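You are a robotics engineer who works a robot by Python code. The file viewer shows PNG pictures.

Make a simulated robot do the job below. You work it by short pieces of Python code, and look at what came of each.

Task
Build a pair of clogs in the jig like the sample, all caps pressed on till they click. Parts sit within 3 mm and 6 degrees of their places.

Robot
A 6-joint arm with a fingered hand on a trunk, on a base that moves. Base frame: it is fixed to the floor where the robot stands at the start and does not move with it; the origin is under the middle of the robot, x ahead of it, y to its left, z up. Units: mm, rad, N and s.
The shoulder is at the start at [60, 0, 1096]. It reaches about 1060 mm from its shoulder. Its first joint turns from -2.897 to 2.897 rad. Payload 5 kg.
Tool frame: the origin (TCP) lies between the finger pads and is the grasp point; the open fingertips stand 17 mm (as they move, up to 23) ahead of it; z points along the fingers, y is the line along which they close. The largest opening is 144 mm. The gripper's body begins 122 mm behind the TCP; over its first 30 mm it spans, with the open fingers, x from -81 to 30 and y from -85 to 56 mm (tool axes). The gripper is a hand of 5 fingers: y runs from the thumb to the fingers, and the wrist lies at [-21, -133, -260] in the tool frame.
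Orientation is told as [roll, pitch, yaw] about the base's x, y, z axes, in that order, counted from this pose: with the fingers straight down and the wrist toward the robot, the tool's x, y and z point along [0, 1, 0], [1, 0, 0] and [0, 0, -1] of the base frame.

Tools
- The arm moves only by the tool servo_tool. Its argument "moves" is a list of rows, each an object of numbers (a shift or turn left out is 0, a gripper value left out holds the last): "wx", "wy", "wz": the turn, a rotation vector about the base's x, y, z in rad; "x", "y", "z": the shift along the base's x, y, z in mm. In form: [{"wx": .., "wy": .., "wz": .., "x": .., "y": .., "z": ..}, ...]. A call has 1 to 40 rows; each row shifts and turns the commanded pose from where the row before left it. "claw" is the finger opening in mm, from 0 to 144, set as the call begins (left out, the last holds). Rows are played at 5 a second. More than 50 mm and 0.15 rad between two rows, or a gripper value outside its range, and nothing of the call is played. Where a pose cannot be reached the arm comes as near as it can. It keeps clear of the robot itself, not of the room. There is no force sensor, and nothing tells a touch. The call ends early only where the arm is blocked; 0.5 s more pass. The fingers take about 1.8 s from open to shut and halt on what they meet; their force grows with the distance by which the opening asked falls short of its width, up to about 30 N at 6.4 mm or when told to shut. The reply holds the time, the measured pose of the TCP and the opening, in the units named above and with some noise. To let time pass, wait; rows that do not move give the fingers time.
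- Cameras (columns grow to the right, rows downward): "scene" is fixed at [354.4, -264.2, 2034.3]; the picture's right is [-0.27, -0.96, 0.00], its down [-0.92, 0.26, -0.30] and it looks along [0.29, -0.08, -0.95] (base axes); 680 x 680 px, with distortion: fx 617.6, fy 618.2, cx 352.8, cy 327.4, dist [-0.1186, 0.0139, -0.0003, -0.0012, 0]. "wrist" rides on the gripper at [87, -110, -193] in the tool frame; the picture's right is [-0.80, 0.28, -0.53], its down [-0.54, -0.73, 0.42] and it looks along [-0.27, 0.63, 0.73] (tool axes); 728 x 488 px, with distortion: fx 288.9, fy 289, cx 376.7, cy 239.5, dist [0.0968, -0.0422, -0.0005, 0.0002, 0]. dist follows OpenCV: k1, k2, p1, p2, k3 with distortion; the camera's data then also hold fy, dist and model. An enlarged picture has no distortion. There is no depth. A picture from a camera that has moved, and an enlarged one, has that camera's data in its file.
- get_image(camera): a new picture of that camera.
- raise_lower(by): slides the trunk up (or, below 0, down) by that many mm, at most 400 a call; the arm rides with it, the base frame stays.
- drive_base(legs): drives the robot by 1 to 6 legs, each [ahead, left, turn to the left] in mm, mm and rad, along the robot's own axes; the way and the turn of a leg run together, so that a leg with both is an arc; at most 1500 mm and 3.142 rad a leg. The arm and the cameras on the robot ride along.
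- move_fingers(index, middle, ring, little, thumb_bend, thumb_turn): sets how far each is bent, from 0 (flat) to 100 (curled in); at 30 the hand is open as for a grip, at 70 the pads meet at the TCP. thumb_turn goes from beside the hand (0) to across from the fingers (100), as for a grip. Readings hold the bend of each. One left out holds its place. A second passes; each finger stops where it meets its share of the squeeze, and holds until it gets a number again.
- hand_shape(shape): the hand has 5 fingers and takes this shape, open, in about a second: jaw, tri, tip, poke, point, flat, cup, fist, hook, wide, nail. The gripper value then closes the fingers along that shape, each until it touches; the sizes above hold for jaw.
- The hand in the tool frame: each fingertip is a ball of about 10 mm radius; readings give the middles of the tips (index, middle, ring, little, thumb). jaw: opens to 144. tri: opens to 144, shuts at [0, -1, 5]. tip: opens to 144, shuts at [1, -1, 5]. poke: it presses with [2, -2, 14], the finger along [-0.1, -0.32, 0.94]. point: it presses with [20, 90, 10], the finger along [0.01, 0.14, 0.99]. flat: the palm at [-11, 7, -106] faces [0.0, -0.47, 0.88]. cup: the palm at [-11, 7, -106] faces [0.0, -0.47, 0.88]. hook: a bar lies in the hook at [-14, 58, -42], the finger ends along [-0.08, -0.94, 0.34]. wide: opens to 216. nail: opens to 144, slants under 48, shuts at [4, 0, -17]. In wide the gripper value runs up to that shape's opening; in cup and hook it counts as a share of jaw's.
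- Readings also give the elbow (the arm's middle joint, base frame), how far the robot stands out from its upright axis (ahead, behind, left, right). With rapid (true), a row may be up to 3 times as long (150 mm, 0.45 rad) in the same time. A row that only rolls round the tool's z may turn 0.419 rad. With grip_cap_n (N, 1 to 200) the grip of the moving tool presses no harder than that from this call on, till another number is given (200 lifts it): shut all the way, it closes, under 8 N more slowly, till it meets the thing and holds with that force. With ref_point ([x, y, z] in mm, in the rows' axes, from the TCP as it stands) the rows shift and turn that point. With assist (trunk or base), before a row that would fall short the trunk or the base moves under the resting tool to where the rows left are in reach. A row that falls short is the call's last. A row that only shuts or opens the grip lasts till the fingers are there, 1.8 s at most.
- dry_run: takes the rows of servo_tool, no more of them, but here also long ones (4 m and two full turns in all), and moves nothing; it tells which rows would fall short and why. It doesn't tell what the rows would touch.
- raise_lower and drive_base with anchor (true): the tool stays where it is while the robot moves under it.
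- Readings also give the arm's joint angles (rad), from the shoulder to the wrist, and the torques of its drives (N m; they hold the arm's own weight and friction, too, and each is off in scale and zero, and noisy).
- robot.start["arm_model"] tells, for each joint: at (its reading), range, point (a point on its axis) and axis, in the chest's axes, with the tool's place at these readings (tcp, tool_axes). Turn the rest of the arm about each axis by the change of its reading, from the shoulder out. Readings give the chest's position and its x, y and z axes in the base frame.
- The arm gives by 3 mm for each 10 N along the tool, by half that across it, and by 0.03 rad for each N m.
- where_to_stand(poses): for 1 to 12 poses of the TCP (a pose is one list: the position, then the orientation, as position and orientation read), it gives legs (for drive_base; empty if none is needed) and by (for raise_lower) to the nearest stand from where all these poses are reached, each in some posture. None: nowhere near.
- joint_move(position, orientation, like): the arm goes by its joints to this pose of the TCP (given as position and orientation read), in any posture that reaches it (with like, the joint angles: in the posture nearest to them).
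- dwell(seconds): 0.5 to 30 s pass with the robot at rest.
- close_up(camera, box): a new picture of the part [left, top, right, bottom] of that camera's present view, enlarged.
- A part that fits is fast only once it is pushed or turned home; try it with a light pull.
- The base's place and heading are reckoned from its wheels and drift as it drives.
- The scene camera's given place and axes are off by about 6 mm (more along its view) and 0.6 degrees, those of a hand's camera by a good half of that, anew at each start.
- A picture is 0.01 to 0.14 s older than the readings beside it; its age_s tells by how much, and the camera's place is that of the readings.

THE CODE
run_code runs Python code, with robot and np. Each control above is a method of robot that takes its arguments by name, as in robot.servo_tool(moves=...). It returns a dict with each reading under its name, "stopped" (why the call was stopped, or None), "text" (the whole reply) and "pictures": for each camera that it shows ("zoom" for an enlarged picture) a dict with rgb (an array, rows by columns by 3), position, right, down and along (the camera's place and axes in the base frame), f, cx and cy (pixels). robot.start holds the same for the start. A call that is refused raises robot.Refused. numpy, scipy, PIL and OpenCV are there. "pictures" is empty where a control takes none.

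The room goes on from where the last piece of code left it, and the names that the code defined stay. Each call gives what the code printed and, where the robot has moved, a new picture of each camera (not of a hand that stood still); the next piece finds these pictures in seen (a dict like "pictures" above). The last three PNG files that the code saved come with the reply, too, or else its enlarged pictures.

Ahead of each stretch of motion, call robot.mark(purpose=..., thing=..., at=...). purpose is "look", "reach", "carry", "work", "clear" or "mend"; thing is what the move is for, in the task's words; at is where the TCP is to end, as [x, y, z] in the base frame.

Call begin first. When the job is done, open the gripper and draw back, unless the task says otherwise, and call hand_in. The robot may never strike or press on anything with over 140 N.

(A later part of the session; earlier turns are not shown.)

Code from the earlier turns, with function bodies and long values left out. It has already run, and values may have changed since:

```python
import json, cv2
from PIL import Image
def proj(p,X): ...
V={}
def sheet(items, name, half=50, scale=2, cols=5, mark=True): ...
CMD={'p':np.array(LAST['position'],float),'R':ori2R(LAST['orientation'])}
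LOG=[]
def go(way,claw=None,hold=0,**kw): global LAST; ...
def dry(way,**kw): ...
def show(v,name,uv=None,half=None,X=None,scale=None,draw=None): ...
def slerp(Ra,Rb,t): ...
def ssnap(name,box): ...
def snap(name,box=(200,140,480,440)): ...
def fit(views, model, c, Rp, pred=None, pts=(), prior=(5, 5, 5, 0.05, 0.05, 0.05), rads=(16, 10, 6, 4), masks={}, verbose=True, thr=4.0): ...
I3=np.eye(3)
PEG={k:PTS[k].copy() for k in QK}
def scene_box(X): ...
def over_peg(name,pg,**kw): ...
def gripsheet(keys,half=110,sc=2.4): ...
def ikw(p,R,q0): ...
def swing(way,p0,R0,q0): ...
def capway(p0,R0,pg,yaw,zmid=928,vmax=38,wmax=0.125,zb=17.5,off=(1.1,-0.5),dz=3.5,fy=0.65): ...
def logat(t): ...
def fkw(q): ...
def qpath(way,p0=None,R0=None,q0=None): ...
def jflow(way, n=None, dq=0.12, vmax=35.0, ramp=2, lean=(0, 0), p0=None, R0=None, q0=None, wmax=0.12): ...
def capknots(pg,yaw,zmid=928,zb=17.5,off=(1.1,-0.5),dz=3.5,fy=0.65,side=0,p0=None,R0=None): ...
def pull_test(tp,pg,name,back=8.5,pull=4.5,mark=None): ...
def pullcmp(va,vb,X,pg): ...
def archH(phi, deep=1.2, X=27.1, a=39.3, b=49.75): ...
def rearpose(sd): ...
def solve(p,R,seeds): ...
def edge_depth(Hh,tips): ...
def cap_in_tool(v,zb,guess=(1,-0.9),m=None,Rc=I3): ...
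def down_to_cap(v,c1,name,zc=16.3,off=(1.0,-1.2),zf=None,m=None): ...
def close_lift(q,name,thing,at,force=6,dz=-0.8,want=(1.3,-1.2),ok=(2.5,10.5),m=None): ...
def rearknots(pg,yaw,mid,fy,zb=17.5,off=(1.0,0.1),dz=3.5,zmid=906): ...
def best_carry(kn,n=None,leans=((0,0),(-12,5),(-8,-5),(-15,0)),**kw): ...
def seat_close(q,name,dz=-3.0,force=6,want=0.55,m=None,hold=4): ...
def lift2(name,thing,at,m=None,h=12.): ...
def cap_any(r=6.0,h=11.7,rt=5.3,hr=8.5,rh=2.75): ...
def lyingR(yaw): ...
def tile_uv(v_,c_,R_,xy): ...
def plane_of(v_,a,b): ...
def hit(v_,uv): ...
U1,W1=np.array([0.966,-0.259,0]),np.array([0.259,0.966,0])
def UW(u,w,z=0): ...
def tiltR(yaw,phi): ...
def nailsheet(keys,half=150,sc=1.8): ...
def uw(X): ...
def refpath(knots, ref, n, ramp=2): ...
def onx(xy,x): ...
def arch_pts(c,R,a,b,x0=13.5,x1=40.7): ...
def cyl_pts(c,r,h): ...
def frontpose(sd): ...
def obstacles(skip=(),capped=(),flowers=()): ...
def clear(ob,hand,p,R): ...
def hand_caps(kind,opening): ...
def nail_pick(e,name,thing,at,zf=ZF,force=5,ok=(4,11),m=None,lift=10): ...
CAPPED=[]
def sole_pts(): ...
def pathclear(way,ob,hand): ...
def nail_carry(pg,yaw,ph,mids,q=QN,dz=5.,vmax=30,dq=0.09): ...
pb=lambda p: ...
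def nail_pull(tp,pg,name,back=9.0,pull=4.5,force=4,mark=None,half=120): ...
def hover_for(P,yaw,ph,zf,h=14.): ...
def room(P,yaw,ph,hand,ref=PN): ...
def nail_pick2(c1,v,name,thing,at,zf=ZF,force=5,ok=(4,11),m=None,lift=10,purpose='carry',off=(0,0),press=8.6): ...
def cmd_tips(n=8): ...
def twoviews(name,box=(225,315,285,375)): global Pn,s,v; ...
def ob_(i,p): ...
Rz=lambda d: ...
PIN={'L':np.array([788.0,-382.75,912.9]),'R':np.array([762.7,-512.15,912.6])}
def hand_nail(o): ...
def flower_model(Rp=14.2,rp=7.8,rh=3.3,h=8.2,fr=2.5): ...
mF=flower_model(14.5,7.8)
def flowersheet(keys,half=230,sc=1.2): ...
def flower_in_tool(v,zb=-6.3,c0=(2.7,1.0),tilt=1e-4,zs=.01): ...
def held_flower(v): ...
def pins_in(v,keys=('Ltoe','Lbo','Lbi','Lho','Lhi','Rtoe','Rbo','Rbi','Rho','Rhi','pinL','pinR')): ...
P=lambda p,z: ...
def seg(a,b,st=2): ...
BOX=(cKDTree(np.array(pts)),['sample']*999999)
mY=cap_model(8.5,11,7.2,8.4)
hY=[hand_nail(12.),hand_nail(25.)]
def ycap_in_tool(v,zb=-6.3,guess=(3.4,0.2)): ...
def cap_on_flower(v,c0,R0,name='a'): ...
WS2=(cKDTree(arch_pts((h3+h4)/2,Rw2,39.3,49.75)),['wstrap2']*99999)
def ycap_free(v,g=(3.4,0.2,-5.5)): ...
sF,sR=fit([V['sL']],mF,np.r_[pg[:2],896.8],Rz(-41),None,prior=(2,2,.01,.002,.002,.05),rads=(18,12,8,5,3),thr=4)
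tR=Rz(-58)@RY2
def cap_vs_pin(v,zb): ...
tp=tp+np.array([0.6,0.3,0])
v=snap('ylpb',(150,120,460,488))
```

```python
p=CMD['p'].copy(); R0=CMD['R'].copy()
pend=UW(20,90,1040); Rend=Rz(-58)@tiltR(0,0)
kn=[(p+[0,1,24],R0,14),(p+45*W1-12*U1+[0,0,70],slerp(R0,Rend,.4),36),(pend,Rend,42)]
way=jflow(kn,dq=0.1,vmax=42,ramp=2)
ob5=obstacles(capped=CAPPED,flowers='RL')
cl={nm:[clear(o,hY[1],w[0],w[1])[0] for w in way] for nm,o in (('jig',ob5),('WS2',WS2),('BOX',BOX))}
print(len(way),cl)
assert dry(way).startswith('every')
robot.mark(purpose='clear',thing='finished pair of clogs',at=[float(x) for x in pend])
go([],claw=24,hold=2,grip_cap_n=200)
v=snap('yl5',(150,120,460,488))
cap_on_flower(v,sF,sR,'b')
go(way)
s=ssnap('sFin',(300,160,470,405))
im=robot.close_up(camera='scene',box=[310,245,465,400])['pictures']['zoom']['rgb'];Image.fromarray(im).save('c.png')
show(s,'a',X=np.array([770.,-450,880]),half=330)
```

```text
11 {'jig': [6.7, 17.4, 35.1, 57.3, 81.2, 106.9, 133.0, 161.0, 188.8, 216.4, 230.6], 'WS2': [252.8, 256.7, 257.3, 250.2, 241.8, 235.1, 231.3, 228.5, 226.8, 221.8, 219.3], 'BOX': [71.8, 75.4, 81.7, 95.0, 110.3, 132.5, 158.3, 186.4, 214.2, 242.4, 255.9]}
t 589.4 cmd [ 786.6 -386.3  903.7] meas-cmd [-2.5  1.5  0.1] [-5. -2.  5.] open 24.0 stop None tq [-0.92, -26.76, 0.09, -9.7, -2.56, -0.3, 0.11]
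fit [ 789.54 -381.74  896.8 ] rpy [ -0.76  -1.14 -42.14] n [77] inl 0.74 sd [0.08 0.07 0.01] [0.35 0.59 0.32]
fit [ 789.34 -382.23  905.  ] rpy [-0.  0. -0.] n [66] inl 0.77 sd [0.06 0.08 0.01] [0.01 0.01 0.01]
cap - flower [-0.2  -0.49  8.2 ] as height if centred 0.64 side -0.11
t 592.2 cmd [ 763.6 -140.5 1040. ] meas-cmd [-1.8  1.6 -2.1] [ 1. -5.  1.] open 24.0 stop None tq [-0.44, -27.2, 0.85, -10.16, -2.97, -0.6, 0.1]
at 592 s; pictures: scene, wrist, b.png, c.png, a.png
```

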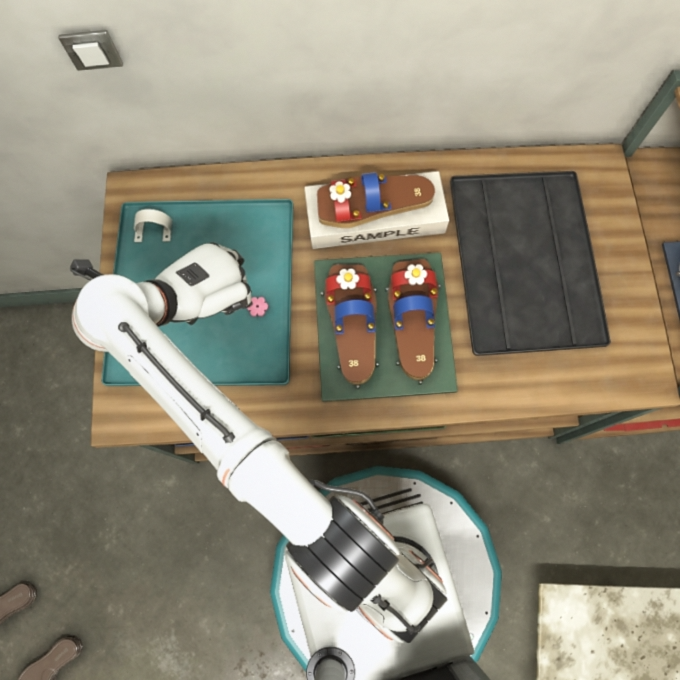

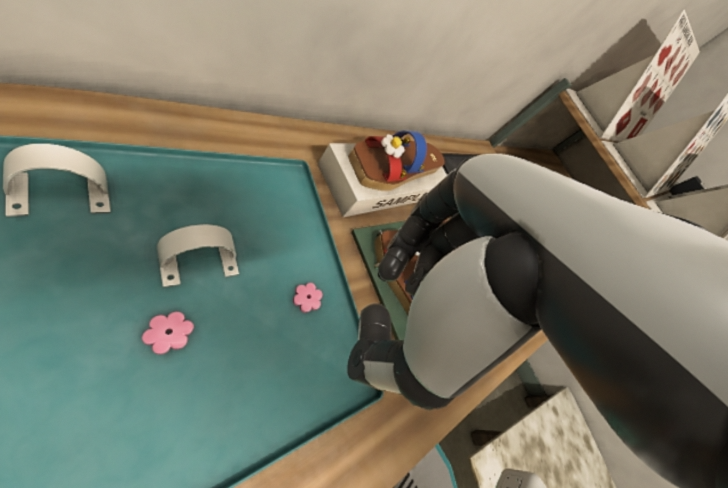

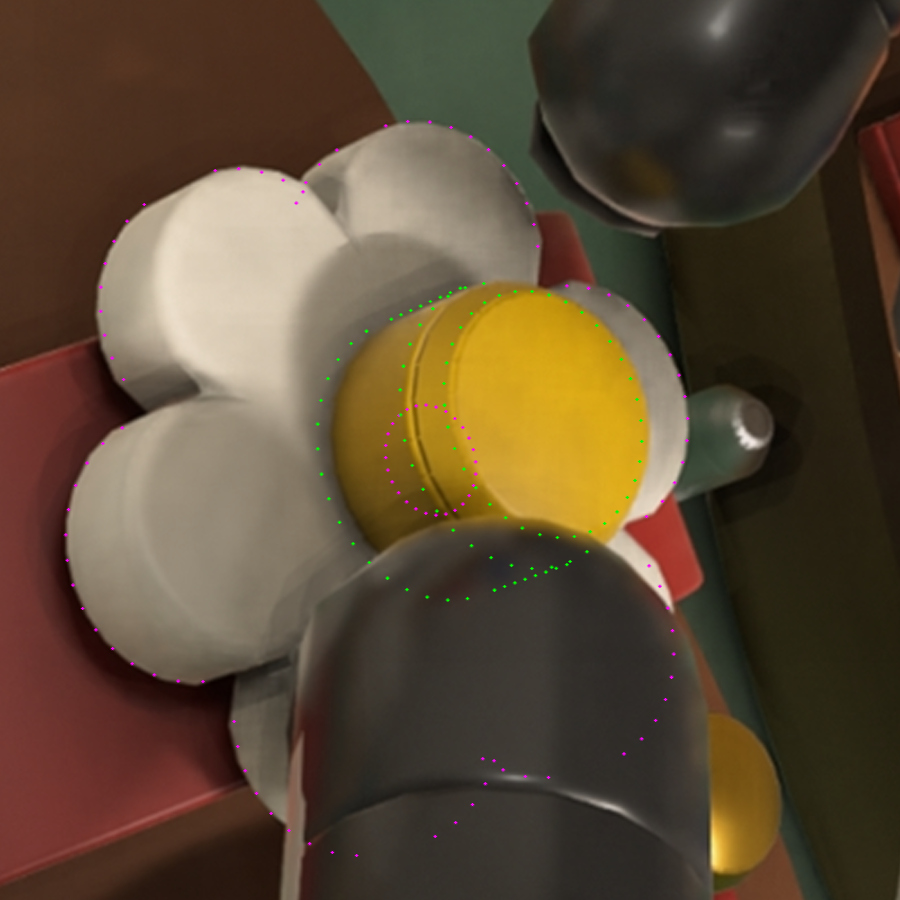

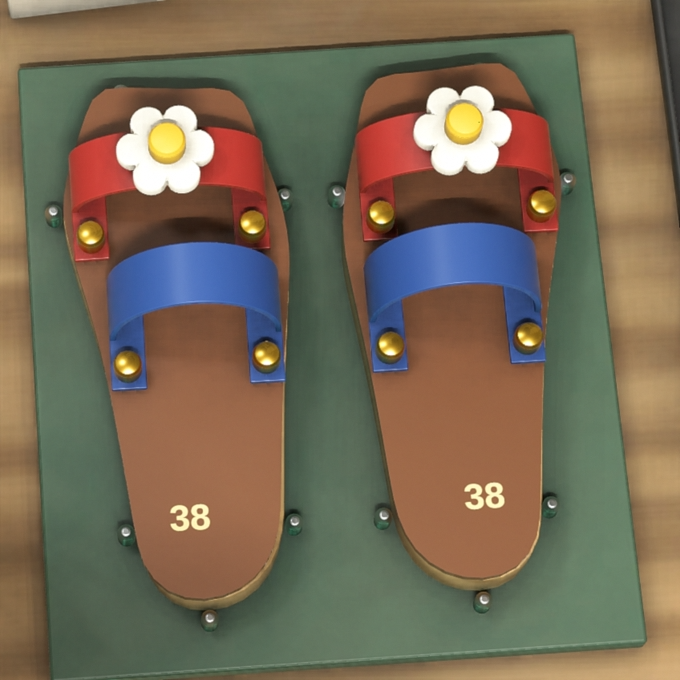

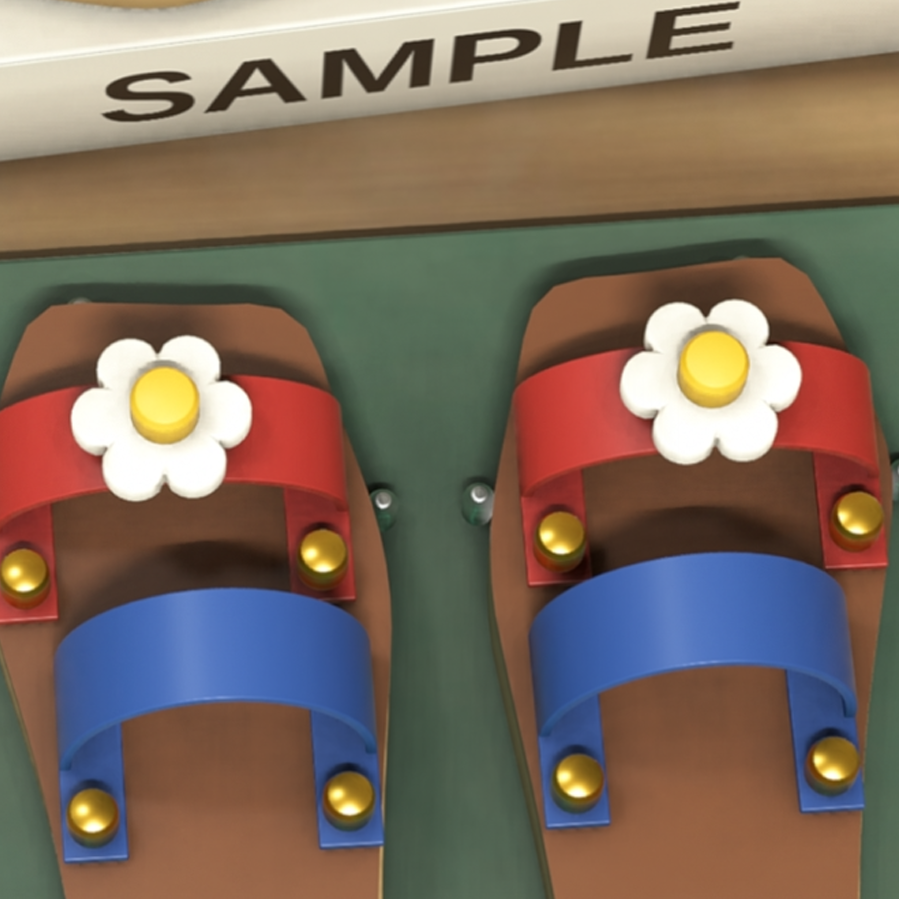

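```python
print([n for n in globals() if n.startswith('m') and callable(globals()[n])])
print({k:np.round(p,1).tolist() for k,p in PEG.items()})
s=V['sFin']
for sd in 'LR':
    c,R=fit([s],mF,np.r_[np.array(PIN[sd])[:2],896.8],Rz(-41),None,prior=(2,2,.01,.002,.002,.05),rads=(18,12,8,5,3),thr=4)
    cy_,_=fit([s],mY,np.r_[np.array(PIN[sd])[:2],904.9],I3,None,prior=(3,3,.01,1e-4,1e-4,1e-4),rads=(14,8,5,3),thr=2.5)
    print(sd,'cap - pin',(cy_-np.array(PIN[sd])).round(2))
items=[('sFin',(k,proj(s,p)[0])) for k,p in PEG.items()]
sheet(items,'s1',half=36,scale=3.6,cols=4)
a=robot.start['pictures']['scene']['rgb'] if 'pictures' in robot.start else robot.start['scene']['rgb']
b=robot.get_image(camera='scene')['pictures']['scene']['rgb']
for nm,(x0,y0,x1,y1) in dict(sample=(298,165,458,252),jig=(310,385,462,405),tray=(270,195,298,390),table=(460,140,640,360)).items():
    g=lambda im:cv2.cvtColor(im[y0:y1,x0:x1],cv2.COLOR_RGB2GRAY).astype(np.float32)
    try:
        W=np.eye(2,3,dtype=np.float32);cc_,W=cv2.findTransformECC(g(a),g(b),W,cv2.MOTION_TRANSLATION);print(nm,round(cc_,3),W[:,2].round(2))
    except Exception as e: print(nm,'n/a')
Image.fromarray(np.hstack([a,b])).save('b.png')
im=robot.close_up(camera='scene',box=[300,130,460,290])['pictures']['zoom']['rgb'];Image.fromarray(im).save('c.png')
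```

```text
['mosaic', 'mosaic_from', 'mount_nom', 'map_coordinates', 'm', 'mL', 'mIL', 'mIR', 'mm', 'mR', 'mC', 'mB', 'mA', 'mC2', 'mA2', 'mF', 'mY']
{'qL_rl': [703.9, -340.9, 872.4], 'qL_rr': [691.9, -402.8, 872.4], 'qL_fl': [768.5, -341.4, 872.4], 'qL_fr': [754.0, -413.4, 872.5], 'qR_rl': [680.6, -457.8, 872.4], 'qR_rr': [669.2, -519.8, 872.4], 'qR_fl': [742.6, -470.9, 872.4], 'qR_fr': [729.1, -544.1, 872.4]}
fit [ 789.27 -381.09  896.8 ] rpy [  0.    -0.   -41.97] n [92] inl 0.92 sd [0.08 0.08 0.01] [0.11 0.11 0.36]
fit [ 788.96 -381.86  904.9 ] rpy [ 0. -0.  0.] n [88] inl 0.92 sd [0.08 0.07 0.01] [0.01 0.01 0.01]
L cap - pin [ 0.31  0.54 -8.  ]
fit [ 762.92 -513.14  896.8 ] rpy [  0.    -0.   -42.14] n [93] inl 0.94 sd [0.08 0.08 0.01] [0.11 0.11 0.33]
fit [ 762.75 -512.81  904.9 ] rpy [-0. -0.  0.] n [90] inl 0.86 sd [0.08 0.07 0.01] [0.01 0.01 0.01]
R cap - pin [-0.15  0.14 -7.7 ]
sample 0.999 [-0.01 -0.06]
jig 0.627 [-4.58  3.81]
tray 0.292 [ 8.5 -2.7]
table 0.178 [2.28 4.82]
at 592 s; pictures: s1.png, b.png, c.png
```

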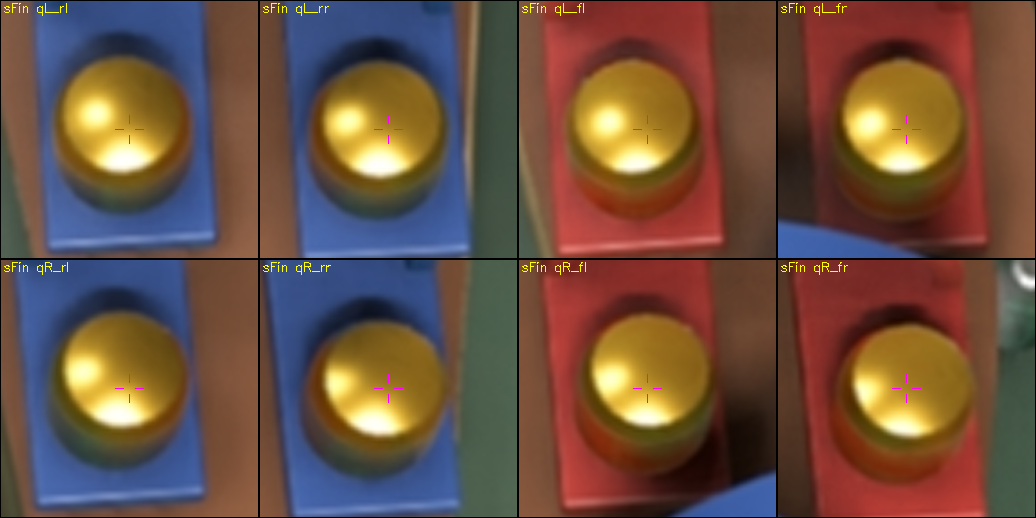

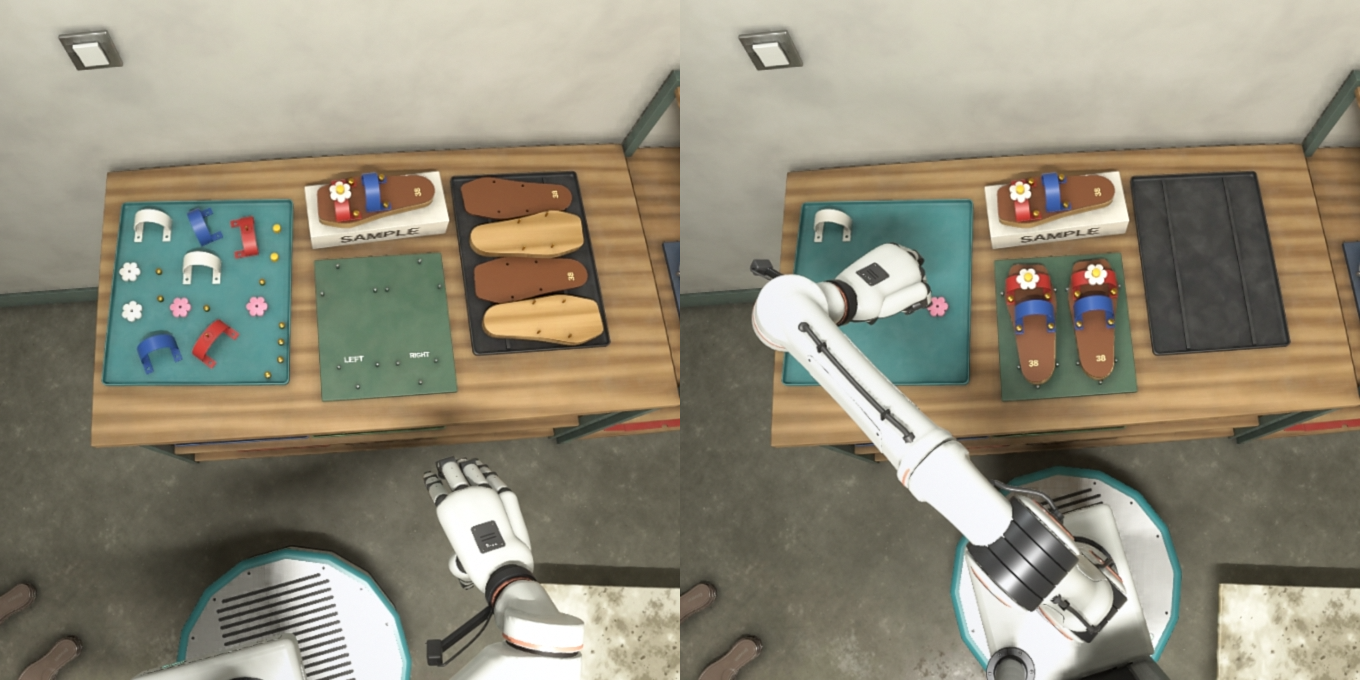

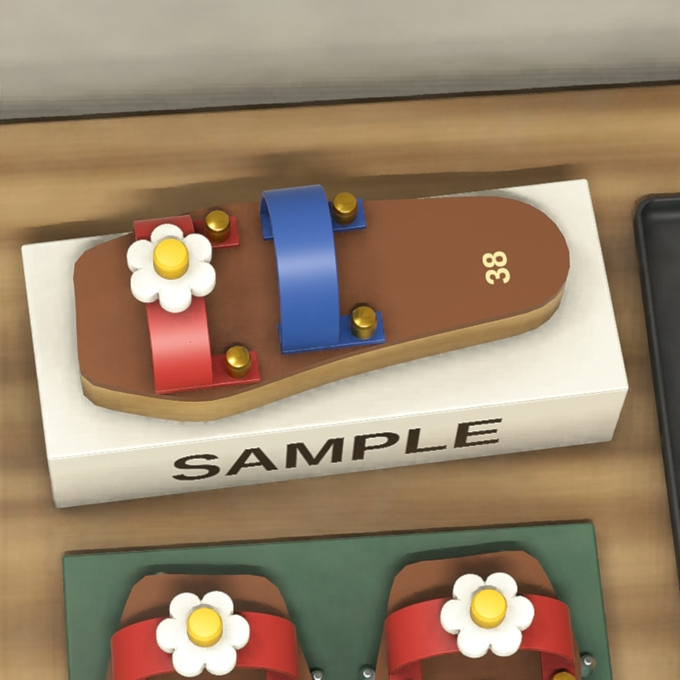

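```python
robot.mark(purpose='clear',thing='finished pair of clogs',at=[float(x) for x in CMD['p']])
go([],claw=80)
im=robot.close_up(camera='scene',box=[310,245,465,400])['pictures']['zoom']['rgb'];Image.fromarray(im).save('c.png')
```

```text
t 594.4 cmd [ 763.6 -140.5 1040. ] meas-cmd [-1.6  1.1 -2. ] [ 1. -5.  1.] open 80.8 stop None tq [-0.59, -27.58, 0.16, -10.41, -3.0, -0.7, 0.06]
at 594 s; pictures: scene, wrist, c.png
```

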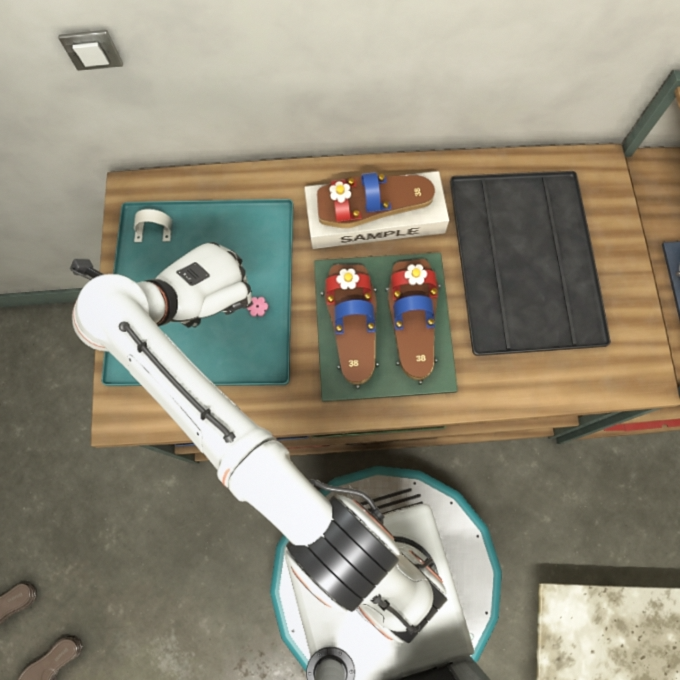

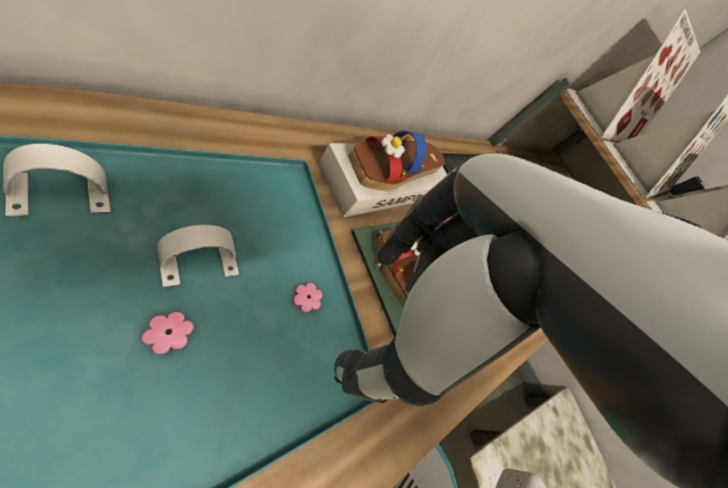

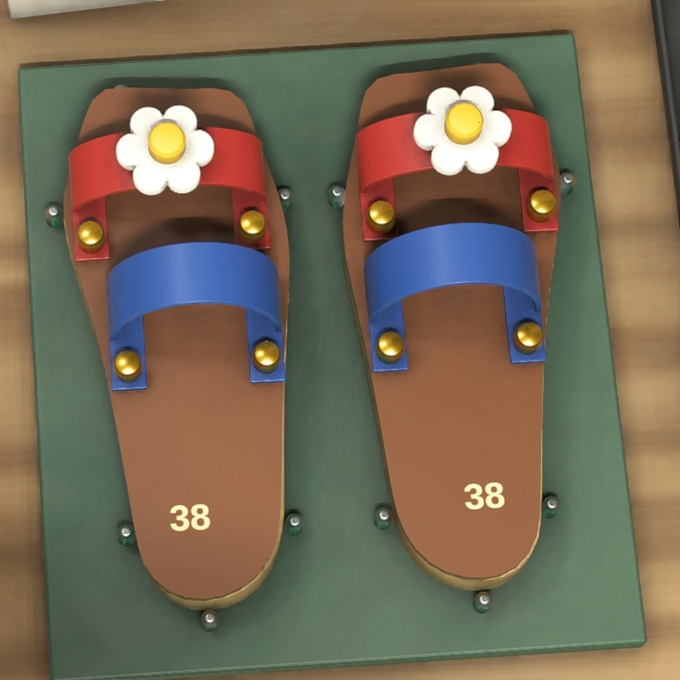

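Request:
hand_in()

```text
Handed in.
```

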